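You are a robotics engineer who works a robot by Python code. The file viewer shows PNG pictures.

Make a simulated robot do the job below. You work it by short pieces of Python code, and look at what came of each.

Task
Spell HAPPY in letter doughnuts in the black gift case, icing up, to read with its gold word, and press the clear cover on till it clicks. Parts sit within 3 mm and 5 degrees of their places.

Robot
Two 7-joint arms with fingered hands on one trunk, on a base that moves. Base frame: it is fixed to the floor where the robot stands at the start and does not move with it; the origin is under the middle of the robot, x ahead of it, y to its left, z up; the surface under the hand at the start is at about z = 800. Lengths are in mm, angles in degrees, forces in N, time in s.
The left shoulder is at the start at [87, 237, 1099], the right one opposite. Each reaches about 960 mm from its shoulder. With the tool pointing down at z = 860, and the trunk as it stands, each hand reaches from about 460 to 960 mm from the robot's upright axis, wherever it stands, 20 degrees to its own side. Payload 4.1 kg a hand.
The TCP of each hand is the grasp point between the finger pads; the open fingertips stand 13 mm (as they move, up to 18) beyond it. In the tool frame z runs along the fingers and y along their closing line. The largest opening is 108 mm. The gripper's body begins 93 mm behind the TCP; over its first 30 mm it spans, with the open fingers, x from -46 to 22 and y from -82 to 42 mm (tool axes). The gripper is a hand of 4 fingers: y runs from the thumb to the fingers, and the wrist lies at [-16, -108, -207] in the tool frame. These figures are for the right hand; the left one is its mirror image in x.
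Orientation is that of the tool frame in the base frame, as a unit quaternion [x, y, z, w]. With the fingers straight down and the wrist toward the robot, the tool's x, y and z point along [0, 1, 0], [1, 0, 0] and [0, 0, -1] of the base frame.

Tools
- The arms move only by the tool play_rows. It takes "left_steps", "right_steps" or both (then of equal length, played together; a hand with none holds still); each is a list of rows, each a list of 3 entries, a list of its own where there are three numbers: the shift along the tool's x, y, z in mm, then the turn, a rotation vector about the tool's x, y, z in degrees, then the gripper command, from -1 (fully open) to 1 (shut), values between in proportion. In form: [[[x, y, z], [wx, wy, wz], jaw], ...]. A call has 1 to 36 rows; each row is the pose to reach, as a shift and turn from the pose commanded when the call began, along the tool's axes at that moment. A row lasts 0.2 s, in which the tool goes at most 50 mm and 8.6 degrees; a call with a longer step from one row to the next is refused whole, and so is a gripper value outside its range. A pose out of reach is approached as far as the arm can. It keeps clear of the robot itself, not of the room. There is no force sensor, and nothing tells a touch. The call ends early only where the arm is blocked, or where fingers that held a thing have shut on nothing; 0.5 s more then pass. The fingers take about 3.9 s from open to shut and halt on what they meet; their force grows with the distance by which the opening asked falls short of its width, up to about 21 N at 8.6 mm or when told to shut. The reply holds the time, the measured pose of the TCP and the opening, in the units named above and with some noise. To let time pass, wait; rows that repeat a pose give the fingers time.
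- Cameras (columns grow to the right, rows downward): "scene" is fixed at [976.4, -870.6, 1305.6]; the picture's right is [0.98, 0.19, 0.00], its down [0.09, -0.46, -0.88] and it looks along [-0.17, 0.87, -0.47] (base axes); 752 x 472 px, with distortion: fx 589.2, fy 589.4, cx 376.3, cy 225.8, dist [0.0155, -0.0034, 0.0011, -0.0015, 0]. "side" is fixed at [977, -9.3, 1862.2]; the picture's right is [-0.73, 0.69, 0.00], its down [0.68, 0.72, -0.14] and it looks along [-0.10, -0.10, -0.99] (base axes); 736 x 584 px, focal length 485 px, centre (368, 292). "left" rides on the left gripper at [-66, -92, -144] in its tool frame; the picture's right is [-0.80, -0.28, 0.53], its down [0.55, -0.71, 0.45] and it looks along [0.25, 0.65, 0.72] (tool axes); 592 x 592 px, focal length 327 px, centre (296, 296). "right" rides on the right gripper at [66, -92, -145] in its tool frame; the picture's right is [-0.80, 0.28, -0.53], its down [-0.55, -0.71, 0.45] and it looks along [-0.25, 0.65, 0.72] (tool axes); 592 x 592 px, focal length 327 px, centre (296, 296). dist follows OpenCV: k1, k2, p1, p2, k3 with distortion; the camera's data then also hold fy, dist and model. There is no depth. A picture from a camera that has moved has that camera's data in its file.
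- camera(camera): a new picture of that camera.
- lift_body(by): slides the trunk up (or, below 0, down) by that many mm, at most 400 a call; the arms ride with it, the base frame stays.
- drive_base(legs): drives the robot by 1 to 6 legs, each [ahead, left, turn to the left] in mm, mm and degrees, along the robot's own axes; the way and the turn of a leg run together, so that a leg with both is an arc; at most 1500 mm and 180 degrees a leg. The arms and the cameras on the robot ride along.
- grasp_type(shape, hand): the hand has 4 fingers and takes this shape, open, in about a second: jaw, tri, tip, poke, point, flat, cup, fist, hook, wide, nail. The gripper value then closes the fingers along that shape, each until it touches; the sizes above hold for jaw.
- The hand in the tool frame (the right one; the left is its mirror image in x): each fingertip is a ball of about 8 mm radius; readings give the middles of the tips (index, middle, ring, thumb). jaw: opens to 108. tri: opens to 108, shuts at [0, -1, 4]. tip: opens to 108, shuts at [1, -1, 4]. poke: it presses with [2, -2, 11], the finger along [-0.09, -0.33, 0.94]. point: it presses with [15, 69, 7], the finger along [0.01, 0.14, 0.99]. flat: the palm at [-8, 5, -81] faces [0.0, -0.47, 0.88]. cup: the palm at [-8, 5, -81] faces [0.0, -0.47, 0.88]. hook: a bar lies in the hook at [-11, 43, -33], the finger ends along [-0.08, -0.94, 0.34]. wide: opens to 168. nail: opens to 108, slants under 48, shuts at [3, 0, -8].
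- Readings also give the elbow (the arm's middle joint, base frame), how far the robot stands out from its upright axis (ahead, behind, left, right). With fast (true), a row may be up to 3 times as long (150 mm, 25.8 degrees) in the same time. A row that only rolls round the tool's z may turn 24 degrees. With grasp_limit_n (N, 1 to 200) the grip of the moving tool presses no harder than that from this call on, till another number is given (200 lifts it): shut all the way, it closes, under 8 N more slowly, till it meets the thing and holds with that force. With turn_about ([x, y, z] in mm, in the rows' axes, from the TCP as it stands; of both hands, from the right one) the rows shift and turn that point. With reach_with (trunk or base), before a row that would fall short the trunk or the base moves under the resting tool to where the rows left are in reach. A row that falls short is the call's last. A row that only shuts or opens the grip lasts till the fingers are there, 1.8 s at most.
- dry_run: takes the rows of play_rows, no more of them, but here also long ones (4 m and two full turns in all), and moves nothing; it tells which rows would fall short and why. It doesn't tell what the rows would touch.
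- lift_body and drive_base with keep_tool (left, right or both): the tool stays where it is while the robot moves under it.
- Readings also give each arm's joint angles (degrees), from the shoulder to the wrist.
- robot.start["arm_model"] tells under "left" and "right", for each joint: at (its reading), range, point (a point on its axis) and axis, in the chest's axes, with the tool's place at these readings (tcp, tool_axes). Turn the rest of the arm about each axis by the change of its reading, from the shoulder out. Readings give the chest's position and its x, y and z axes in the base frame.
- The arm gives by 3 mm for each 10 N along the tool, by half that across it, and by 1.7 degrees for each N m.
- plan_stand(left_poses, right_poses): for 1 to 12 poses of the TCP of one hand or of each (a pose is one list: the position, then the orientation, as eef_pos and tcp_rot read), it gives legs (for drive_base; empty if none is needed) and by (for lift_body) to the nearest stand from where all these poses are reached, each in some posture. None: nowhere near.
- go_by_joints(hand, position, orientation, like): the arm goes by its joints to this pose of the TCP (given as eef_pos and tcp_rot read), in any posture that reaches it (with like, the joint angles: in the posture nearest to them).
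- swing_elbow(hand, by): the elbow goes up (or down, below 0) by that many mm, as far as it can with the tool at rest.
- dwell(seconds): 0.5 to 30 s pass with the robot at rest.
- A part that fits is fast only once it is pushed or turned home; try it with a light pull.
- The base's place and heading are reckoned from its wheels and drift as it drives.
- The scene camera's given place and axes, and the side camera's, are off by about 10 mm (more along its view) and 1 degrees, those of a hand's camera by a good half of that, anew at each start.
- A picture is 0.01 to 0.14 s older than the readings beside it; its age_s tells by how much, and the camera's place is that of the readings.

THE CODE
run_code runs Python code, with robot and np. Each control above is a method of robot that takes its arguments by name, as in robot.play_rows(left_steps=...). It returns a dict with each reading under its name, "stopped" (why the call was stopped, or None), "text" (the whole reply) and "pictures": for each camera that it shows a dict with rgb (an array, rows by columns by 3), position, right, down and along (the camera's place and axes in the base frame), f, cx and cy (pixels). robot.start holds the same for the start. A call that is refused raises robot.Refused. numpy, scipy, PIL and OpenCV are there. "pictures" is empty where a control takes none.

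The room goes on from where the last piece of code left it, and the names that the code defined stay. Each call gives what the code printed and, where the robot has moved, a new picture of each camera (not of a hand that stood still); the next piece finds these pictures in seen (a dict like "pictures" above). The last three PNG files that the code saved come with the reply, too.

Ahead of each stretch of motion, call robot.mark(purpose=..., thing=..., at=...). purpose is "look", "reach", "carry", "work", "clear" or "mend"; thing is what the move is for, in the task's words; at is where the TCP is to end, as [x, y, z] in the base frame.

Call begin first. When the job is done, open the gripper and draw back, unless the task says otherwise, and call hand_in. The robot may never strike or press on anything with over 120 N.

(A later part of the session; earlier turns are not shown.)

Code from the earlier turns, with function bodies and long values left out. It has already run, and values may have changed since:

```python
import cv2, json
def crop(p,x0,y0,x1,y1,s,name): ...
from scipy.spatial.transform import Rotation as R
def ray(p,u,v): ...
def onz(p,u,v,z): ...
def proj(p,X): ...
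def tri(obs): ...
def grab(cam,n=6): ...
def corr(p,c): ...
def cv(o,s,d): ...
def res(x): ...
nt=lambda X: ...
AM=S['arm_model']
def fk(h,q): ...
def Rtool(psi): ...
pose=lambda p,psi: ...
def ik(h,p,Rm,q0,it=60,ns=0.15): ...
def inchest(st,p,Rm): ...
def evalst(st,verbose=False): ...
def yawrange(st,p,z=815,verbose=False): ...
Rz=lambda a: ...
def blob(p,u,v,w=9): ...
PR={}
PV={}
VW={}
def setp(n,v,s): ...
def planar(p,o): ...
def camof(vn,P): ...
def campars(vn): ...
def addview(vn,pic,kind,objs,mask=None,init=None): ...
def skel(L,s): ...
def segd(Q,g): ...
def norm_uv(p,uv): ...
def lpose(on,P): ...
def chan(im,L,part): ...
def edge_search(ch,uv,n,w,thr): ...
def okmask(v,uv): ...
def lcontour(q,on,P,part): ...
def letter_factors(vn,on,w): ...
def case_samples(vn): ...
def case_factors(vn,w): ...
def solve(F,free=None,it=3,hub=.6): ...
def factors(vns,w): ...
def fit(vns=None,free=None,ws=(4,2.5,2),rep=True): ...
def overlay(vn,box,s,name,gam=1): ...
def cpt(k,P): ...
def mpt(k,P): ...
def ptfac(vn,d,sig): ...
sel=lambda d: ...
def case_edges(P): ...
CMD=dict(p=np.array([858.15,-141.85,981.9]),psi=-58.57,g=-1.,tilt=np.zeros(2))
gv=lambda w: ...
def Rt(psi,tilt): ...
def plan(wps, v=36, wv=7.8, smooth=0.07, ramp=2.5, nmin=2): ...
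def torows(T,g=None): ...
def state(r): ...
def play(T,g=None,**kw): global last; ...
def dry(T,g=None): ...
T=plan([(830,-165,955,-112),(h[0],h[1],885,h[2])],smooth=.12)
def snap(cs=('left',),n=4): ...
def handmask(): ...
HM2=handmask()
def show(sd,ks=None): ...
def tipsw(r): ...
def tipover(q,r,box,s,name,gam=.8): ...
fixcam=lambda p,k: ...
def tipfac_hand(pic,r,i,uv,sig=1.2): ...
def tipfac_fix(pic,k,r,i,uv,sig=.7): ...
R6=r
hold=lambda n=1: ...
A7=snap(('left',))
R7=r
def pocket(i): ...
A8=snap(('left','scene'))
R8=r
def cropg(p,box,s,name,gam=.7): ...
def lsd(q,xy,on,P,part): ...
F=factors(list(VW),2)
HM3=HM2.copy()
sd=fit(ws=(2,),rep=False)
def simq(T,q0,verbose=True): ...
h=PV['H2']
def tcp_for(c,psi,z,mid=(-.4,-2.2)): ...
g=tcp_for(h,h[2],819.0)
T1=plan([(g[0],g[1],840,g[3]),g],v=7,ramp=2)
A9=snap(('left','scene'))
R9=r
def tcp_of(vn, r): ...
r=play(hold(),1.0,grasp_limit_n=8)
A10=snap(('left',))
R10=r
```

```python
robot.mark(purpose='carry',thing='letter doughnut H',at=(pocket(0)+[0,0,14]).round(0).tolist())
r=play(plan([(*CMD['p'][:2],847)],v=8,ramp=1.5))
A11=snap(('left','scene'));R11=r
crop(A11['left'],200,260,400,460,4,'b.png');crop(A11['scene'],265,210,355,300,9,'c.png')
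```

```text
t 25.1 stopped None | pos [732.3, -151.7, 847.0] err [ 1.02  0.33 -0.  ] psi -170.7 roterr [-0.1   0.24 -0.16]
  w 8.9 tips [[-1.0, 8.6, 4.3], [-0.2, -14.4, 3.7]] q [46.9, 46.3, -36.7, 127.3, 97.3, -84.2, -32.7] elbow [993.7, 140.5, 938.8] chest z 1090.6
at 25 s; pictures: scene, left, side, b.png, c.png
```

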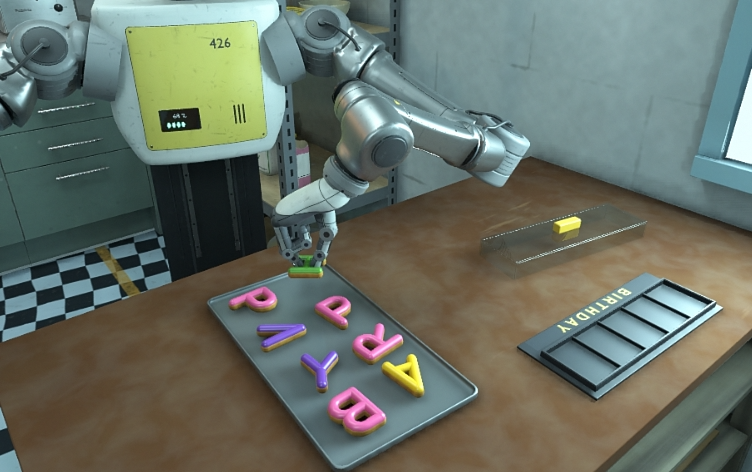

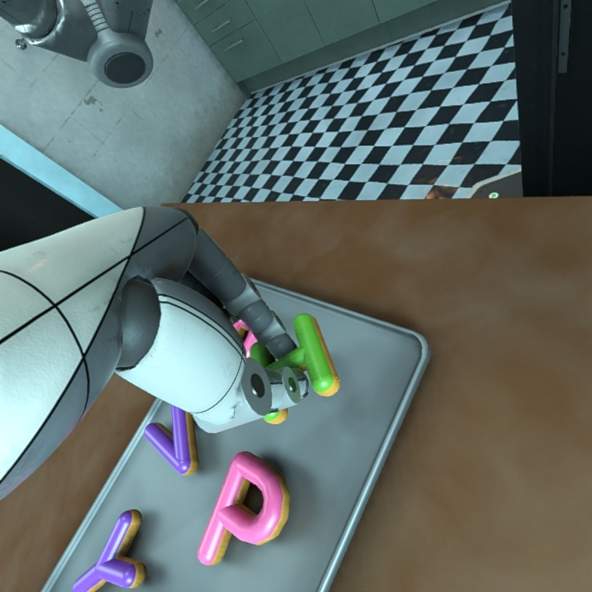

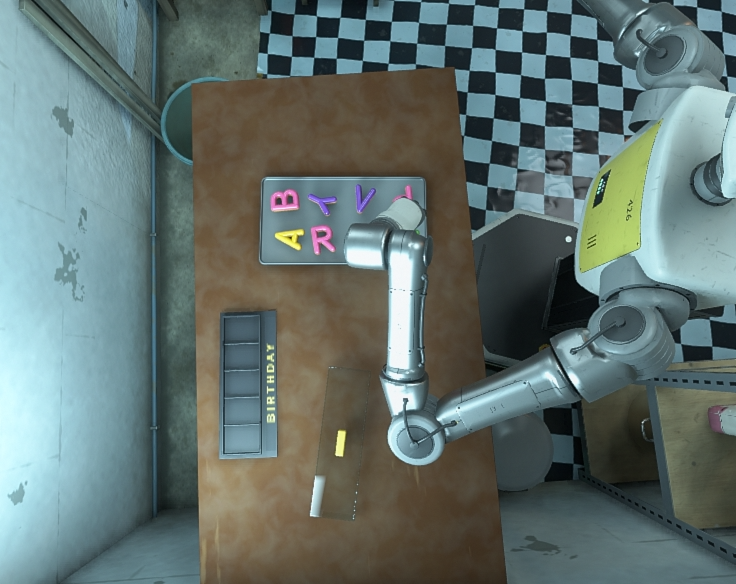

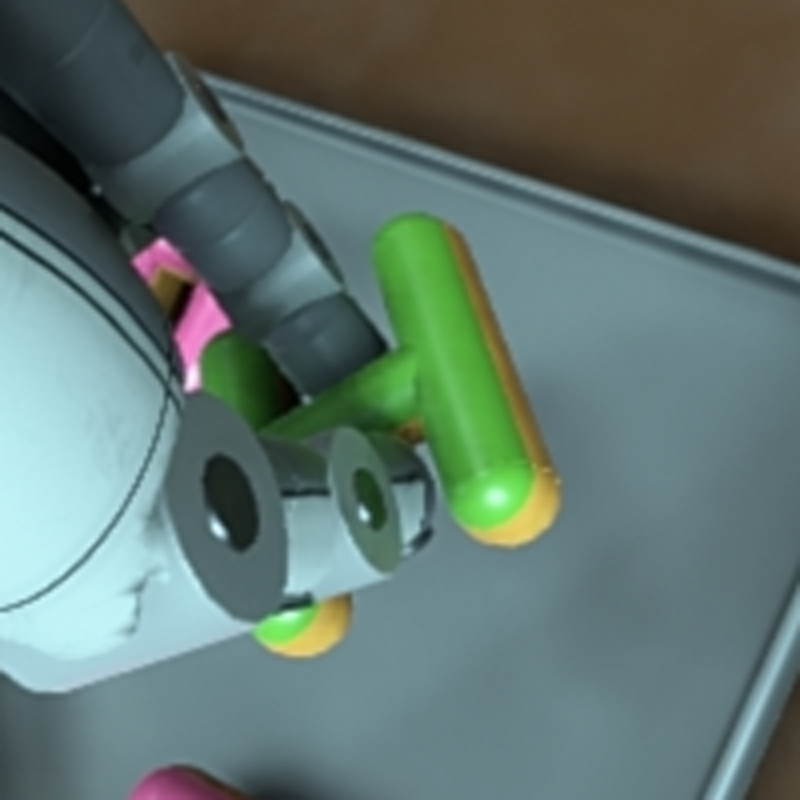

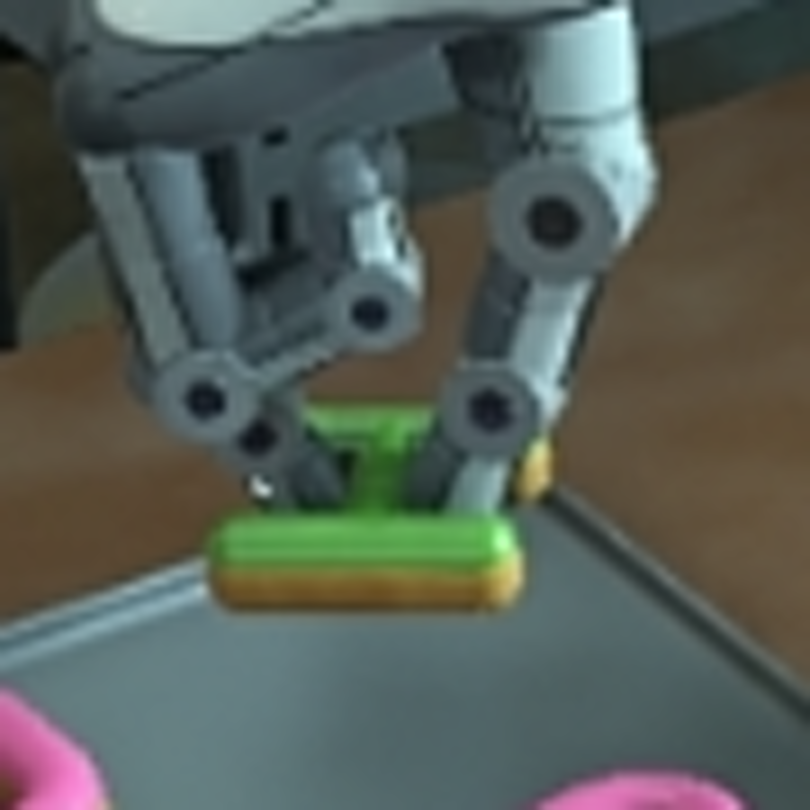

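```python
def mkmask():
    m=np.zeros((592,592),np.uint8)
    cv2.fillPoly(m,[np.array([(0,240),(140,200),(190,203),(250,265),(282,312),(301,348),(298,356),(277,366),(287,362),(296,366),(309,370),(313,390),(304,406),(280,416),(262,422),(215,438),(200,436),(178,418),(118,385),(60,450),(0,505)])],1)
    cv2.fillPoly(m,[np.array([(251,346),(259,343),(271,360),(262,366),(252,358)])],0)
    return m>0
HM4=mkmask()
def held(on,pics,r,init,masks=None,others=(),ws=(6,4,2.5,2),tag=''):
    setp(on,init,[10,10,15,10,20,20]);vns=[]
    for c in pics:
        vn=c[:2]+on+tag;addview(vn,pics[c],c,[on]+(list(others) if c=='left' else []),(masks or {}).get(c,HM4 if c=='left' else None));vns.append(vn)
    sd=fit(vns,[on,'vle'+on+tag],ws=ws)
    t,M=lpose(on,PV);Mt=R.from_quat(r['left_tcp_rot']).as_matrix();tc=tcp_of('le'+on+tag,r)
    print(on,PV[on],sd[on],'\n tcp',tc,'in tool: bottom centre',Mt.T@(t-tc),'axis centre',Mt.T@(t+M[:,2]*7-tc),'up',Mt.T@M[:,2],'ydir',Mt.T@M[:,1])
    return Mt.T@(t-tc),Mt.T@M
ih0=held('H10',A10,R10,[734,-151,-170.7,806,0,0],others=['P1'])
ih=held('H11',A11,R11,[734,-151,-170.7,834,-8,0],others=['P1','Y'])
overlay('leH11',(200,260,400,460),4,'a.png');overlay('scH11',(265,230,355,300),9,'b.png')
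B=snap(('left',));print(np.abs(B['left']['rgb'][300:430,240:350].astype(float)-A11['left']['rgb'][300:430,240:350]).mean())
print(robot.camera(camera='left')['text'])
```

```text
leH10/H10i:105:0.16 leH10/P1i:225:0.15
H10 [ 729.95 -154.5  -172.16  801.13   -3.25    2.2 ] [0.45 0.47 0.3  0.74 0.62 0.65] 
 tcp [ 733.03 -150.8   819.17] in tool: bottom centre [ 3.06  3.58 18.06] axis centre [ 2.82  3.99 11.08] up [-0.03  0.06 -1.  ] ydir [-0.03  1.    0.06]
leH11/H11i:70:0.13 leH11/P1i:221:0.13 leH11/Yi:176:0.14 scH11/H11i:81:0.14
H11 [ 729.02 -151.89 -172.33  834.88   -1.6    -0.02] [0.26 0.26 0.29 0.2  0.59 0.59] 
 tcp [ 733.43 -152.25  847.09] in tool: bottom centre [-1.12  4.27 12.22] axis centre [-1.09  4.48  5.22] up [ 0.    0.03 -1.  ] ydir [-0.03  1.    0.03]
5.772191142191142
taken
at 25 s; pictures: a.png, b.png
```

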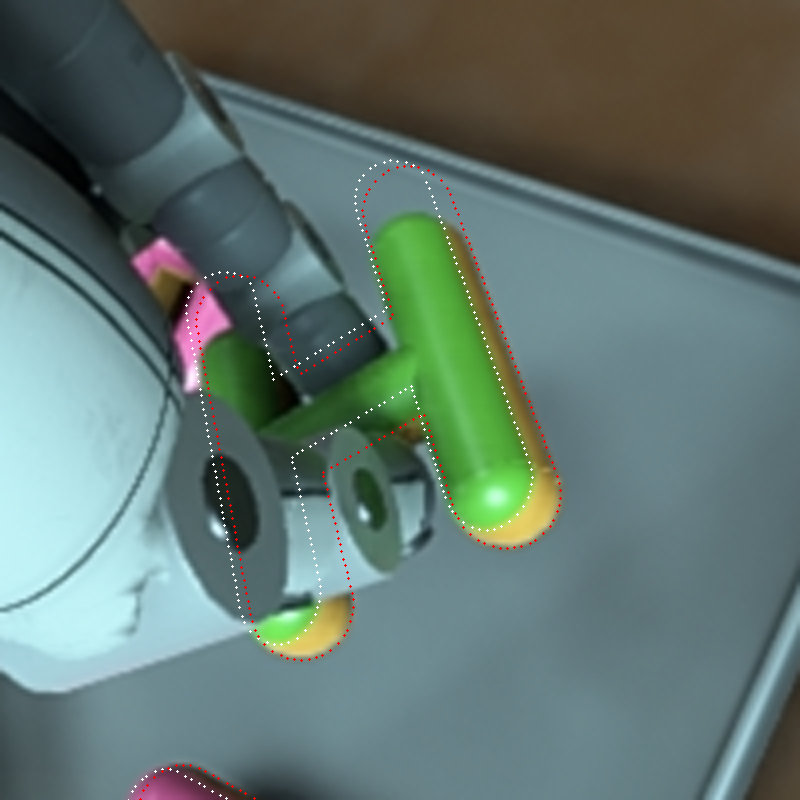

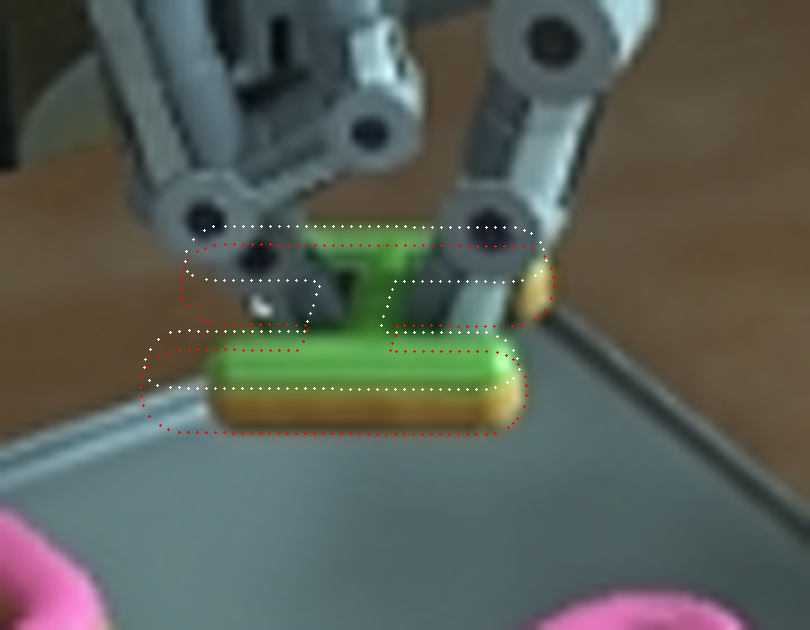

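```python
SQ={}  # name -> pinch direction in the letter's frame (deg from its x)
def lsd(q,xy,on,P,part):
    s=P['shape'];t,M=lpose(on,P)
    D=(xy[:,:1]*q['right']+xy[:,1:]*q['down']+q['along'])@M;o=(q['position']-t)@M
    if on in SQ:
        k=P['q'+on];Ra=Rz(SQ[on]);Sm=Ra@np.diag(1/(1+k/100))@Ra.T;D=D@Sm;o=(o-[0,0,7])@Sm+[0,0,7]
    if part=='i':
        a=np.linspace(np.arcsin(np.clip((s[4]-s[5])/s[2],-.9,.9)),1.35,9);zs=s[5]+s[2]*np.sin(a);rr=s[2]*np.cos(a)
    else: a=np.linspace(-1.3,.6,10);zs=s[3]*(1+np.sin(a));rr=s[3]*np.cos(a)
    Q=o[:2]+D[:,None,:2]*((zs-o[2])[None,:]/D[:,2:3])[...,None]
    return (segd(Q,skel(on[0],s))-rr).min(1)
_lf=letter_factors
def letter_factors(vn,on,w):
    return [(f,ps+(['q'+on] if on in SQ else []),n) for f,ps,n in _lf(vn,on,w)]
def held(on,pics,r,init,masks=None,others=(),ws=(6,4,2.5,2),tag='',sq=90,k0=0):
    setp(on,init,[10,10,15,10,20,20][:len(init)]);vns=[];SQ[on]=sq;setp('q'+on,[k0,0,0],[15,3,3])
    for c in pics:
        vn=c[:2]+on+tag;addview(vn,pics[c],c,[on]+(list(others) if c=='left' else []),(masks or {}).get(c,HM4 if c=='left' else None));vns.append(vn)
    sd=fit(vns,[on,'q'+on,'vle'+on+tag],ws=ws)
    t,M=lpose(on,PV);Mt=R.from_quat(r['left_tcp_rot']).as_matrix();tc=tcp_of('le'+on+tag,r)
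    print(on,PV[on],sd[on],'squeeze %',PV['q'+on],'\n tcp',tc,'in tool: bottom centre',Mt.T@(t-tc),'up',Mt.T@M[:,2],'ydir',Mt.T@M[:,1])
    return Mt.T@(t-tc),Mt.T@M
held('H7',A7,R7,[734,-151,-170.7],others=['P1'],k0=-3)
held('H8',A8,R8,[733.4,-151.3,-170.7],others=['P1','Y'],masks={'left':HM3})
held('H10',A10,R10,[734,-151,-170.7],others=['P1'],k0=-7)
ih=held('H11',A11,R11,[734,-151,-170.7,834,0,0],others=['P1','Y'],k0=-17)
B=snap(('left','scene'))
ih=held('H12',B,R11,[734,-151,-170.7,834,0,0],others=['P1','Y'],k0=-17)
overlay('leH12',(200,260,400,460),4,'a.png');overlay('scH12',(265,230,355,300),9,'b.png');
```

```text
leH7/H7i:126:0.12 leH7/P1i:219:0.16
H7 [ 733.54 -151.33 -170.55] [0.26 0.2  0.21] squeeze % [-5.44 -0.72 -0.92] 
 tcp [ 731.28 -151.36  823.86] in tool: bottom centre [ 0.4  -2.28 17.93] up [-0.  0. -1.] ydir [-0.02  1.    0.  ]
leH8/H8i:187:0.13 leH8/P1i:220:0.12 leH8/Yi:187:0.19 scH8/H8i:163:0.09
H8 [ 733.43 -151.29 -170.82] [0.15 0.12 0.18] squeeze % [-0.42  0.   -0.39] 
 tcp [ 730.76 -152.38  869.8 ] in tool: bottom centre [-0.74 -2.85 63.87] up [ 0.  0. -1.] ydir [-0.03  1.    0.  ]
leH10/H10i:98:0.12 leH10/P1i:225:0.15
H10 [ 732.56 -151.63 -173.37] [0.26 0.22 0.23] squeeze % [-7.44 -0.49  0.42] 
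 tcp [ 733.03 -150.8   819.16] in tool: bottom centre [ 0.67  0.55 13.24] up [ 0.01  0.   -1.  ] ydir [-0.05  1.    0.  ]
leH11/H11i:79:0.11 leH11/P1i:221:0.13 leH11/Yi:176:0.14 scH11/H11i:89:0.16
H11 [ 734.62 -151.11 -172.29  834.97   -1.99   -0.03] [0.24 0.28 0.28 0.24 0.59 0.58] squeeze % [-18.63  -0.21   0.35] 
 tcp [ 733.42 -152.22  847.14] in tool: bottom centre [-0.95 -1.39 12.17] up [ 0.    0.04 -1.  ] ydir [-0.03  1.    0.04]
leH12/H12i:79:0.12 leH12/P1i:222:0.14 leH12/Yi:176:0.15 scH12/H12i:89:0.17
H12 [ 734.65 -151.12 -172.28  834.96   -2.01   -0.05] [0.24 0.28 0.28 0.24 0.58 0.58] squeeze % [-18.66  -0.21   0.35] 
 tcp [ 733.42 -152.25  847.1 ] in tool: bottom centre [-0.97 -1.42 12.13] up [ 0.    0.04 -1.  ] ydir [-0.03  1.    0.04]
at 25 s; pictures: a.png, b.png
```

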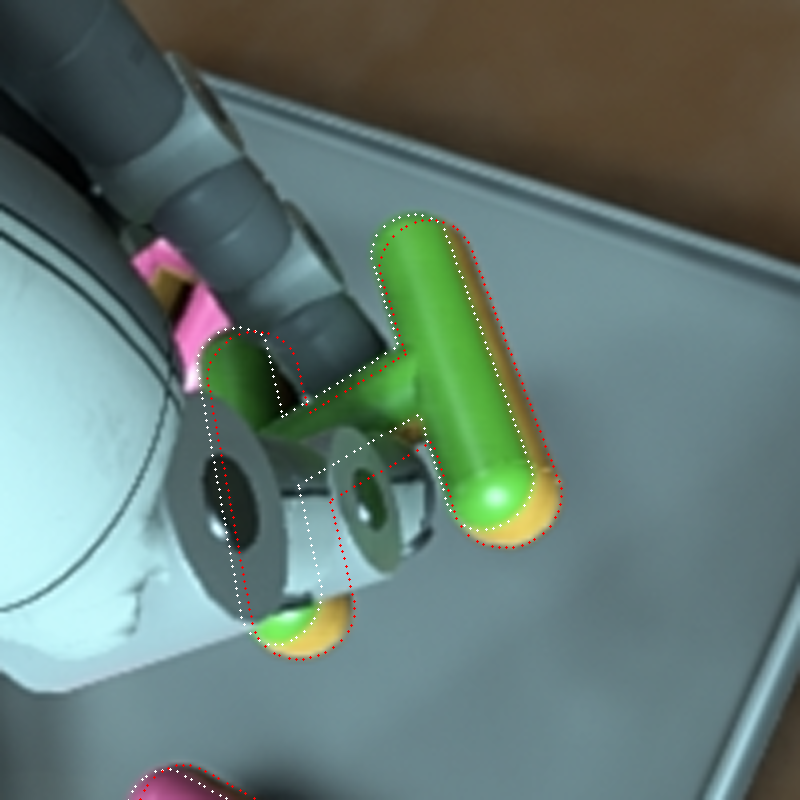

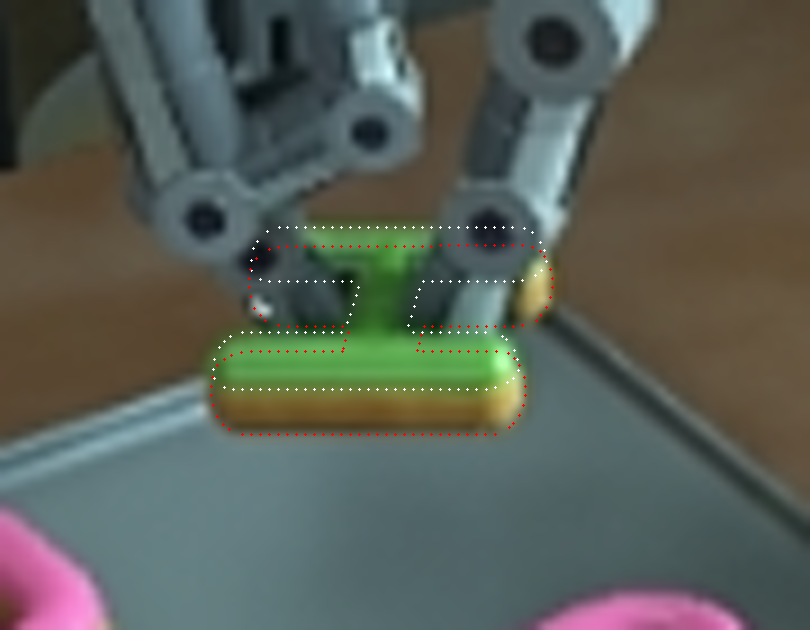

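```python
BASEV=['sc0','si0','r0','l3','l4','l5','l6','l8','sc8']
CMD['p']=CMD['p']+np.array([1.1,.5,0])
def place_tcp(i,ih,dz,flip=0):
    # TCP pose that puts the held letter's bottom dz above pocket i
    t,M=ih;yd=Rtool(0)@M[:,1];psi=PV['case'][2]+flip-np.degrees(np.arctan2(yd[1],yd[0]))
    p=pocket(i)+[0,0,PV['cdim'][10]+dz]-Rtool(psi)@t
    return (*p,psi)
g=place_tcp(0,ih,38);print(g)
T=plan([(775,-158,890,-158),(1000,-150,905,-95),(g[0]-25,g[1]-8,892,g[3]-4),g],v=34,smooth=.05)
print(len(T));print(simq(np.vstack([T,np.r_[g[:2],818,g[3],0,0]]),last['left_joint angles'])[::-3][::-1].round(0));dry(T)
```

```text
(np.float64(1276.046336017646), np.float64(-82.51965476361882), np.float64(855.8966383425385), np.float64(-40.41660028578153))
21
[[  47.   47.  -36.  126.   98.  -84.  -32.  994.  141.  945.    0.]
 [  45.   55.  -29.  126.   96.  -81.  -20. 1016.  185.  972.    0.]
 [  40.   62.  -25.  125.   88.  -76.   -8. 1027.  240.  986.    0.]
 [  36.   67.  -22.  122.   79.  -73.    7. 1029.  275.  997.    0.]
 [  33.   70.  -20.  115.   70.  -72.   19. 1029.  300. 1005.    0.]
 [  32.   71.  -20.  104.   62.  -72.   28. 1029.  307. 1008.    0.]
 [  34.   69.  -22.   90.   54.  -71.   35. 1029.  290. 1000.    0.]
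 [  32.   65.  -23.   85.   49.  -66.   36. 1022.  286.  975.    0.]]
every row is in reach
left fingertips at the last pose, as now bent (base frame): [[1280.0, -88.0, 850.0], [1279.0, -73.0, 917.0], [1289.0, -57.0, 925.0], [1263.0, -73.0, 851.0]]
at 25 s; pictures: scene, side
```

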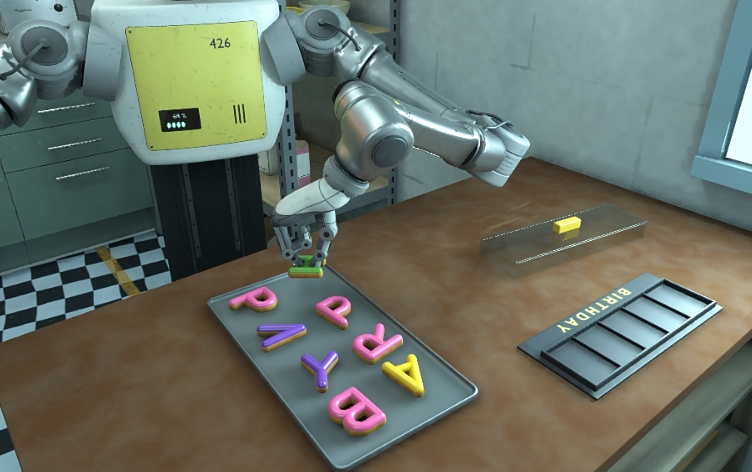

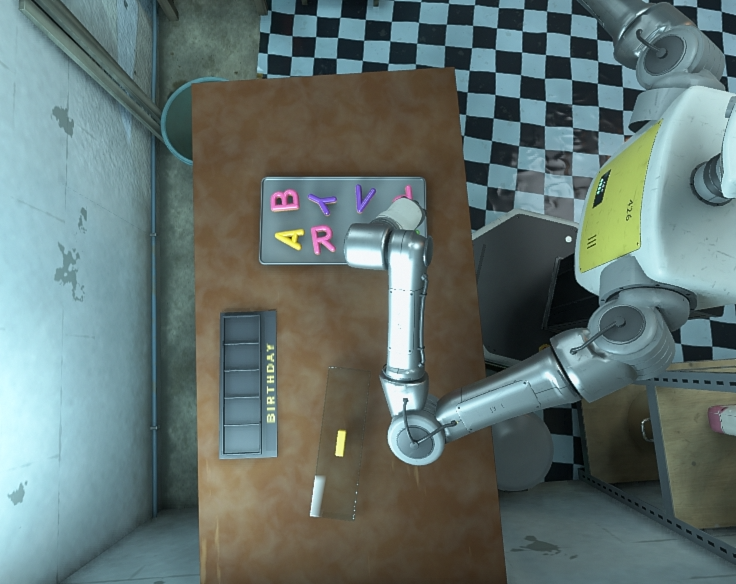

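```python
r=play(T,1.0,grasp_limit_n=4)
A13=snap(('left','scene','side'));R13=r
def guess(r,ih):
    Mt=R.from_quat(r['left_tcp_rot']).as_matrix();t=np.array(r['left_eef_pos'])+Mt@ih[0];y=Mt@ih[1][:,1]
    return [t[0],t[1],np.degrees(np.arctan2(y[1],y[0])),t[2],0,0]
setp('H13',guess(r,ih),[10,10,15,10,20,20]);SQ['H13']=90;setp('qH13',[-10,0,0],[15,3,3])
addview('leH13',A13['left'],'left',['H13','case'],HM4)
overlay('leH13',(150,150,592,592),3,'a.png');
```

```text
t 30.6 stopped None | pos [1274.0, -82.4, 852.3] err [-2.05  0.12 -3.6 ] psi -40.5 roterr [ 0.04 -0.36  0.04]
  w 8.9 tips [[-1.6, 10.4, 5.4], [-0.2, -14.4, 3.7]] q [32.8, 67.2, -21.1, 87.9, 51.7, -69.5, 35.9] elbow [1027.3, 288.0, 987.4] chest z 1089.9
at 31 s; pictures: scene, left, side, a.png
```

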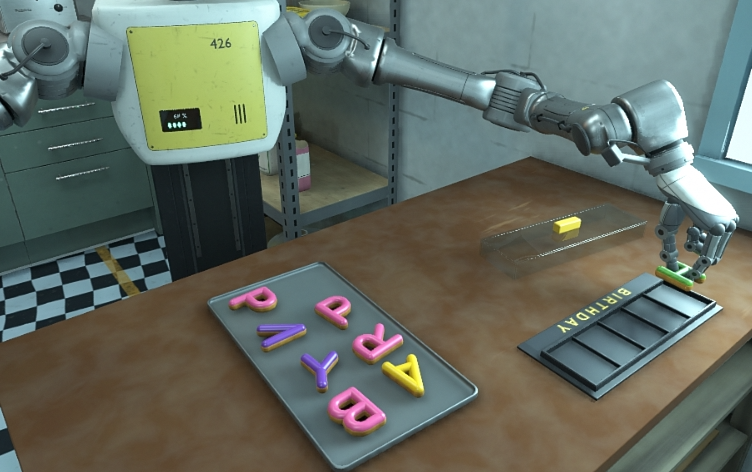

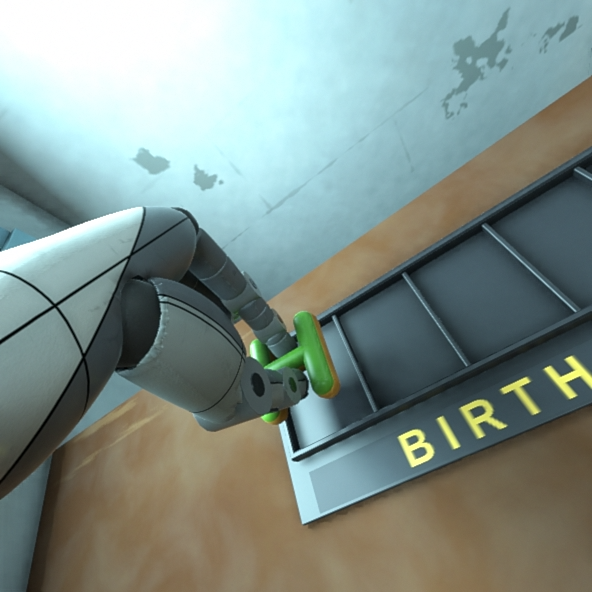

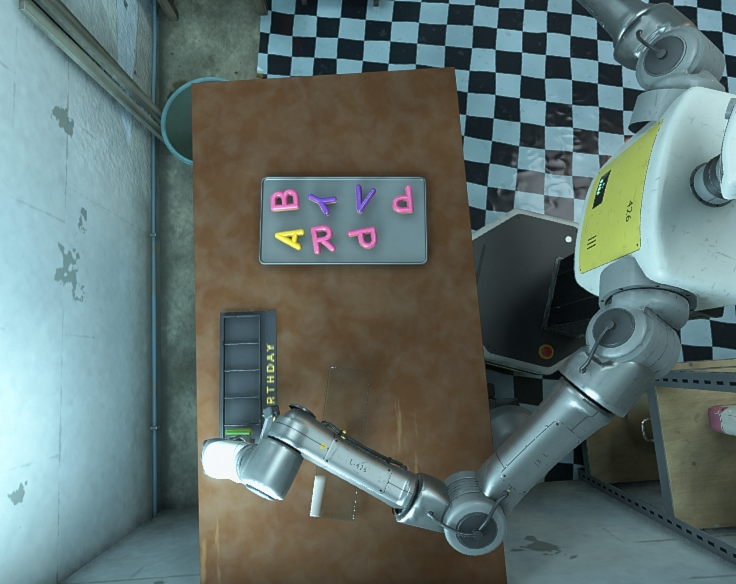

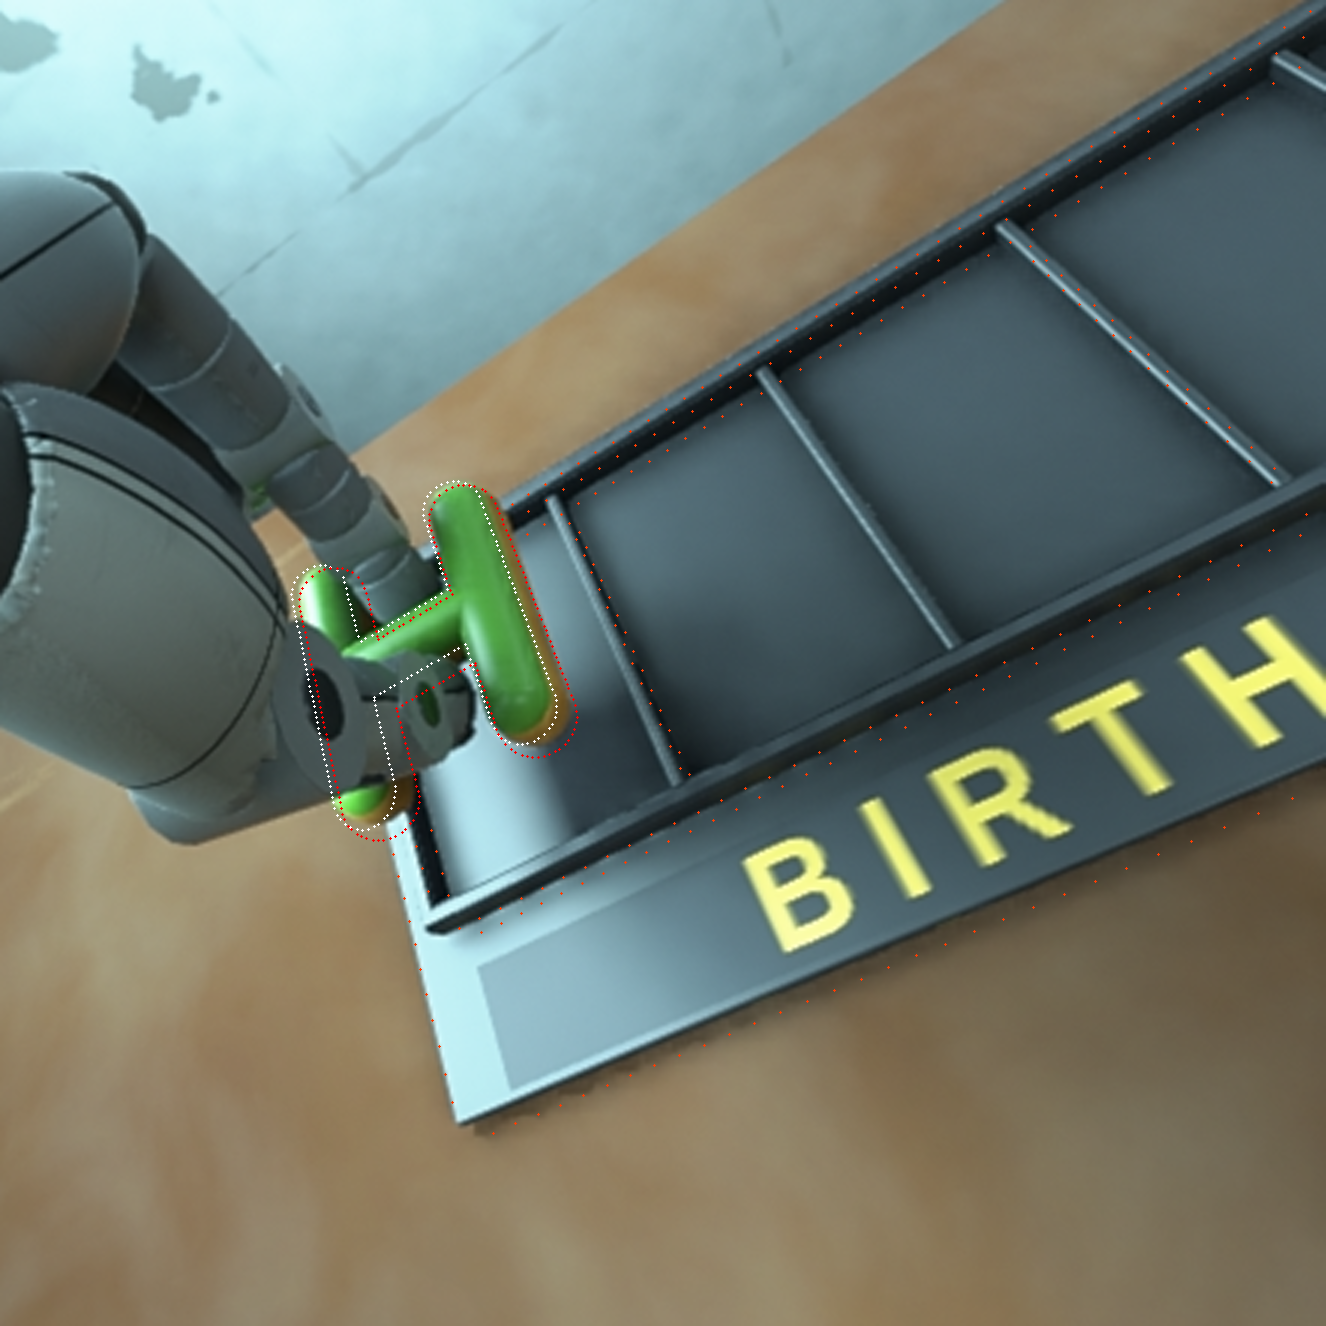

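```python
CMD['p']=np.array(r['left_eef_pos'])
def loosen(vn,s=2.5,a=.35): PR['v'+vn][1][:]=[s]*3+[a]*3
loosen('leH13')
def cloc(v,P=None):
    P=P or PV;return P['case'][[0,1,3]]+np.array(v,float)@Rz(P['case'][2]-90).T
def cfac(vn,pts,sig=1):
    X=np.array([p[0] for p in pts],float);uv=np.array([p[1] for p in pts],float)
    return (lambda P:((proj(camof(vn,P),cloc(X,P))-uv)/sig).ravel(),campars(vn)+['case'],(vn,'pts',''))
c3=lambda u,v:(150+u/3,150+v/3)
tmp=cfac('leH13',[((-152.6,-71.9,0),c3(458,1121)),((-143.9,-39.6,8.6),c3(425,927)),((-84.4,37,5),c3(553,497)),((-28.1,37,5),c3(764,370)),((28.1,37,5),c3(1003,224)),((84.4,37,5),c3(1279,56))])
solve([tmp],['vleH13'],hub=20);print(tmp[0](PV),PV['vleH13'])
addview('scH13',A13['scene'],'scene',['H13'])
fit(['leH13','scH13'],['H13','qH13','vleH13'],ws=(4,2.5))
sd=fit(BASEV+['leH13','scH13'],ws=(2,2),rep=False);show(sd,['he','H13','qH13','vleH13','case','cdim','ztray'])
def rel(on,i):
    t,M=lpose(on,PV);d=Rz(90-PV['case'][2])@(t-pocket(i));a=(PV[on][2]-PV['case'][2]+180)%360-180
    print(on,'vs pocket',i,'right,up,height',d,'angle %.1f'%a,'tilt',PV[on][4:]);return d,a
rel('H13',0);print(tcp_of('leH13',r))
overlay('leH13',(230,240,480,540),4.5,'a.png');overlay('scH13',(610,240,735,335),9,'b.png');
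tipover(fixcam(A13['scene'],'scene'),r,(640,200,750,300),9,'c.png');
```

```text
[-0.28  0.85  0.57 -0.53  0.04 -0.02 -0.29 -0.21 -0.12 -0.02  0.11 -0.04] [ 0.39  1.08 -3.47 -0.19  0.05 -0.13]
leH13/H13i:85:0.17 leH13/case:257:0.30 scH13/H13i:92:0.26
he [ 5.37 -0.89 -6.78  0.2   0.06  0.05] [0.67 0.6  0.76 0.15 0.14 0.18]
ztray [805.62] [0.77]
case [1200.37 -166.68  -42.16  804.68] [1.56 1.71 0.25 0.85]
cdim [143.99  39.62   2.16   8.85   5.95   1.94 152.81  47.73  72.02  56.31   0.62] [0.55 0.18 0.22 0.19 0.24 0.25 0.57 0.22 0.29 0.22 0.18]
H13 [1270.18  -82.18  -43.67  841.72   -1.87   -1.37] [1.79 1.98 0.45 0.88 0.68 0.75]
qH13 [-14.6   -0.6    0.12] [0.7  1.26 2.16]
vleH13 [-0.33  0.4  -2.69 -0.01  0.08 -0.18] [1.48 1.67 1.27 0.18 0.2  0.11]
H13 vs pocket 0 right,up,height [ 3.13 -4.97 37.04] angle -1.5 tilt [-1.87 -1.37]
[1272.14  -81.4   854.04]
at 31 s; pictures: a.png, b.png, c.png
```

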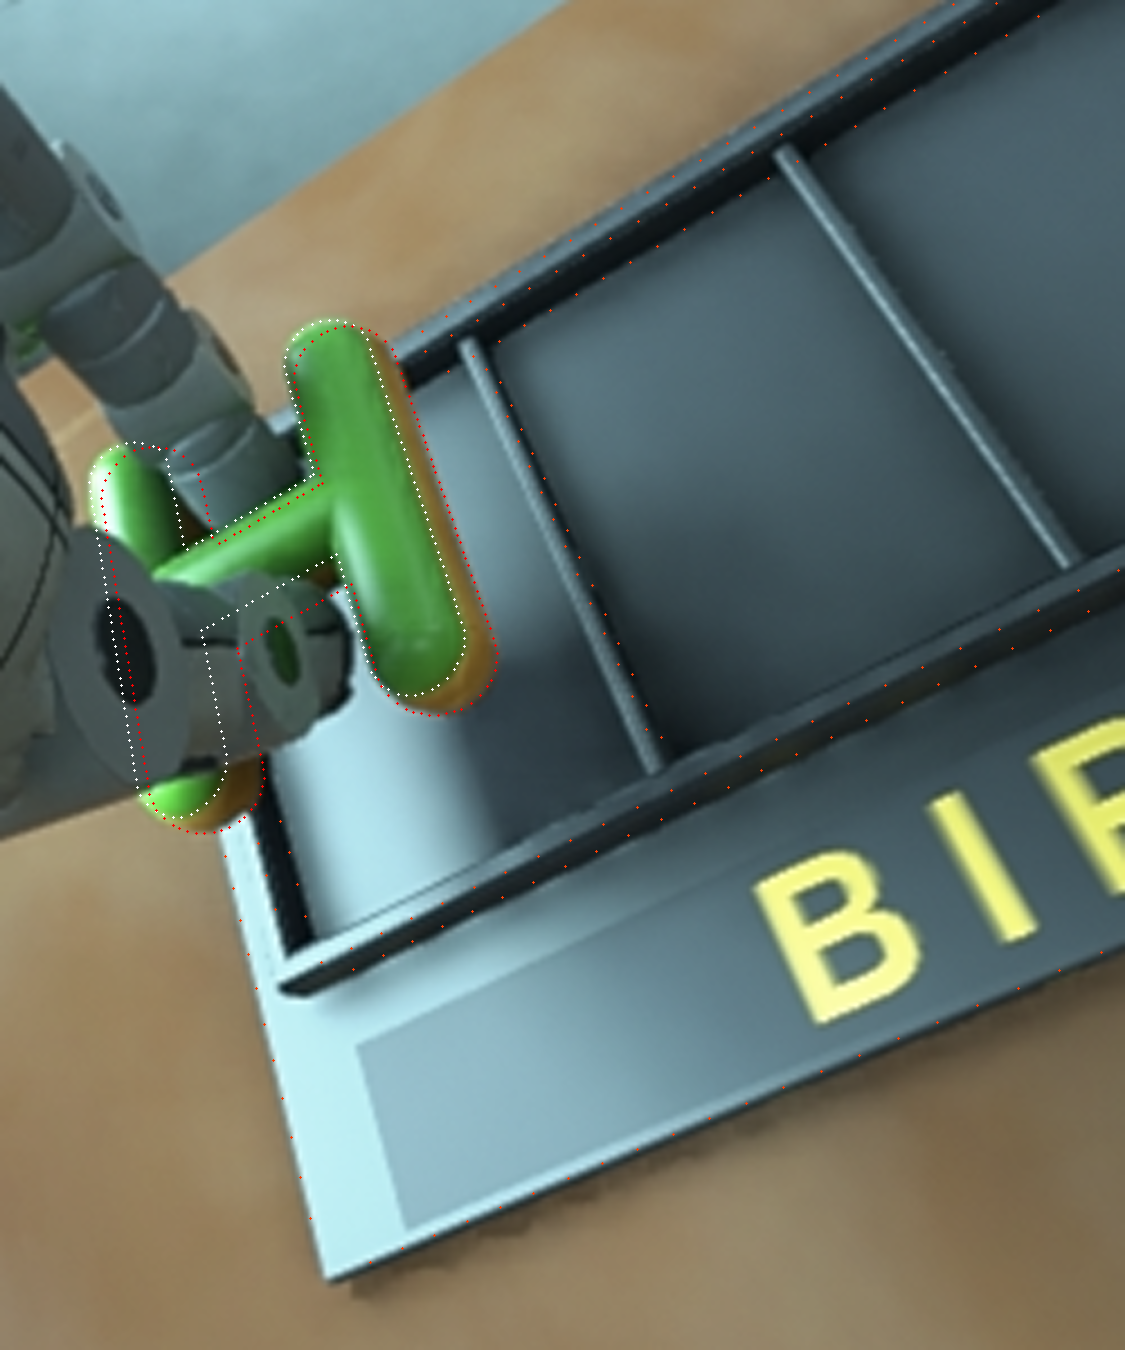

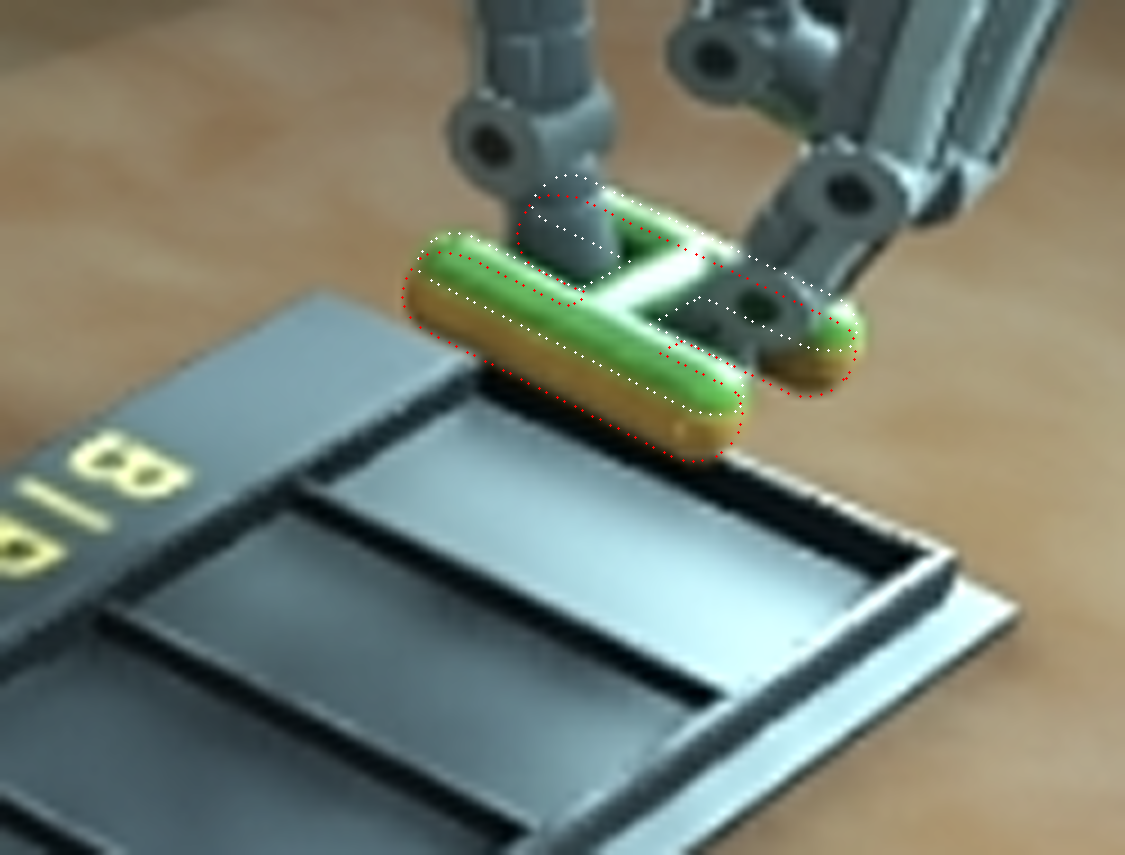

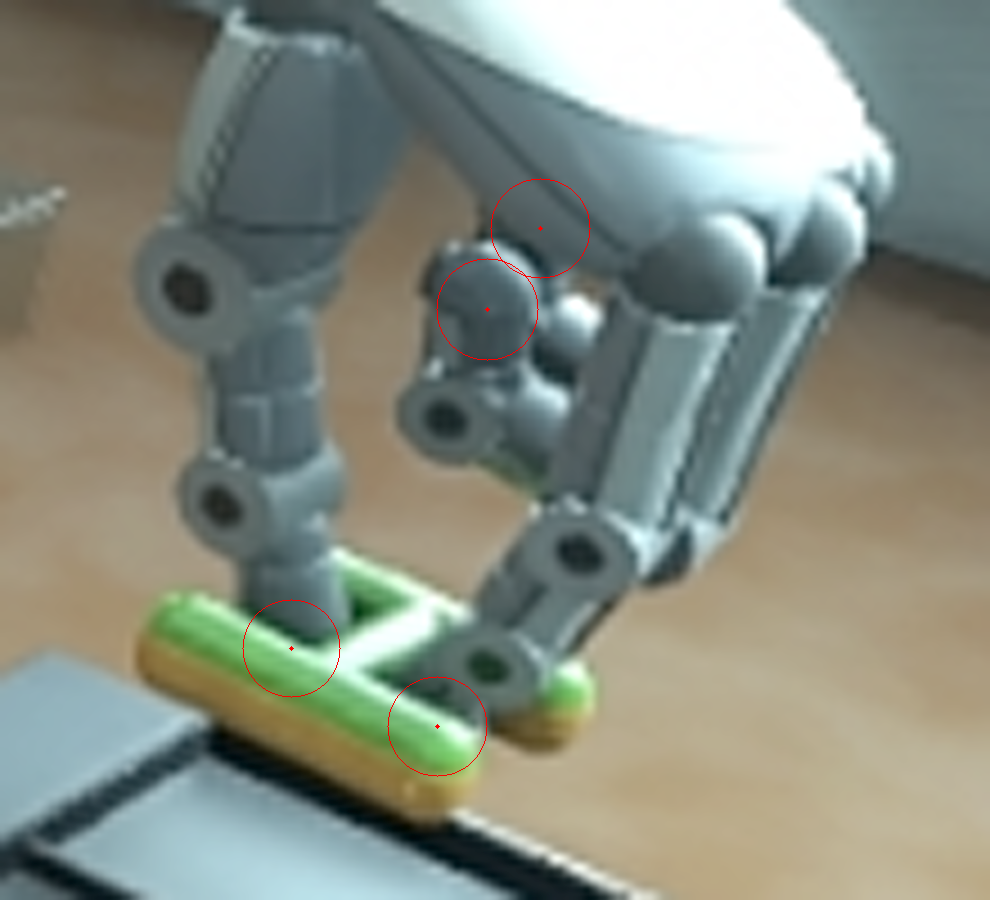

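```python
def toward(d,a,hgt,on):
    # new TCP so that the letter is centred, square, and hgt above the plate
    t,_=lpose(on,PV);sh=Rz(PV['case'][2]-90)@np.array([-d[0],-d[1],hgt-d[2]])
    off=t-TC;sh=sh+off-Rz(-a)@off
    return (*(CMD['p']+sh),CMD['psi']-a)
def measure(on,prev,i,r,others=(),mask=None,ws=(4,2.5,2),cams=('left','scene'),fixmask=None):
    # prev: name of the former fit of this held letter (in-hand pose, squeeze, view correction)
    global TC,IH,AL
    AL=snap(cams);setp(on,guess(r,IH),[10,10,15,10,20,20]);SQ[on]=SQ[prev];setp('q'+on,[PV['q'+prev][0],0,0],[15,1,1])
    PV[on][4:]=PV[prev][4:] if len(PV[prev])==6 else 0
    vn='le'+on;addview(vn,AL['left'],'left',[on,'case']+list(others),HM4 if mask is None else mask);loosen(vn)
    PV['v'+vn]=PV['vle'+prev].copy();PV[on][[0,1,3]]+=tcp_of(vn,r)-np.array(r['left_eef_pos'])
    vns=[vn]
    for c in cams[1:]: addview(c[:2]+on,AL[c],c,[on],fixmask);vns.append(c[:2]+on)
    sd=fit(vns,[on,'q'+on,'v'+vn],ws=ws)
    TC=tcp_of(vn,r);t,M=lpose(on,PV);Mt=R.from_quat(r['left_tcp_rot']).as_matrix();IH=(Mt.T@(t-TC),Mt.T@M)
    print('tcp fit-reading',TC-np.array(r['left_eef_pos']),PV['v'+vn][3:],'in tool',IH[0],'squeeze',PV['q'+on],'sd',sd[on])
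    return rel(on,i)
TC=tcp_of('leH13',r);t,M=lpose('H13',PV);Mt=R.from_quat(r['left_tcp_rot']).as_matrix();IH=(Mt.T@(t-TC),Mt.T@M);print(IH[0])
d,a=rel('H13',0)
r=play(plan([toward(d,a,12,'H13')],v=10,ramp=1.5))
d,a=measure('H14','H13',0,r);R14=r
overlay('leH14',(230,240,480,540),4.5,'a.png');overlay('scH14',(610,240,735,335),9,'b.png');
```

```text
[-1.79 -0.98 12.33]
H13 vs pocket 0 right,up,height [ 3.13 -4.97 37.04] angle -1.5 tilt [-1.87 -1.37]
t 31.8 stopped None | pos [1280.0, -82.0, 827.5] err [0.24 1.36 0.24] psi -39.0 roterr [0.   0.   0.06]
  w 7.7 tips [[-1.6, 10.4, 5.4], [-0.2, -14.4, 3.7]] q [32.0, 65.4, -22.1, 85.9, 49.0, -67.7, 36.8] elbow [1019.4, 282.8, 976.6] chest z 1089.9
leH14/H14i:84:0.16 leH14/case:215:0.21 scH14/H14i:94:0.19
tcp fit-reading [-2.64  0.64  0.22] [-0.13  0.16 -0.07] in tool [-1.61  0.62 11.49] squeeze [-15.45   0.01  -0.05] sd [0.27 0.22 0.34 0.27 0.65 0.66]
H14 vs pocket 0 right,up,height [-0.74  0.51 11.55] angle -0.2 tilt [-0.55 -0.73]
at 32 s; pictures: scene, left, side, a.png, b.png
```

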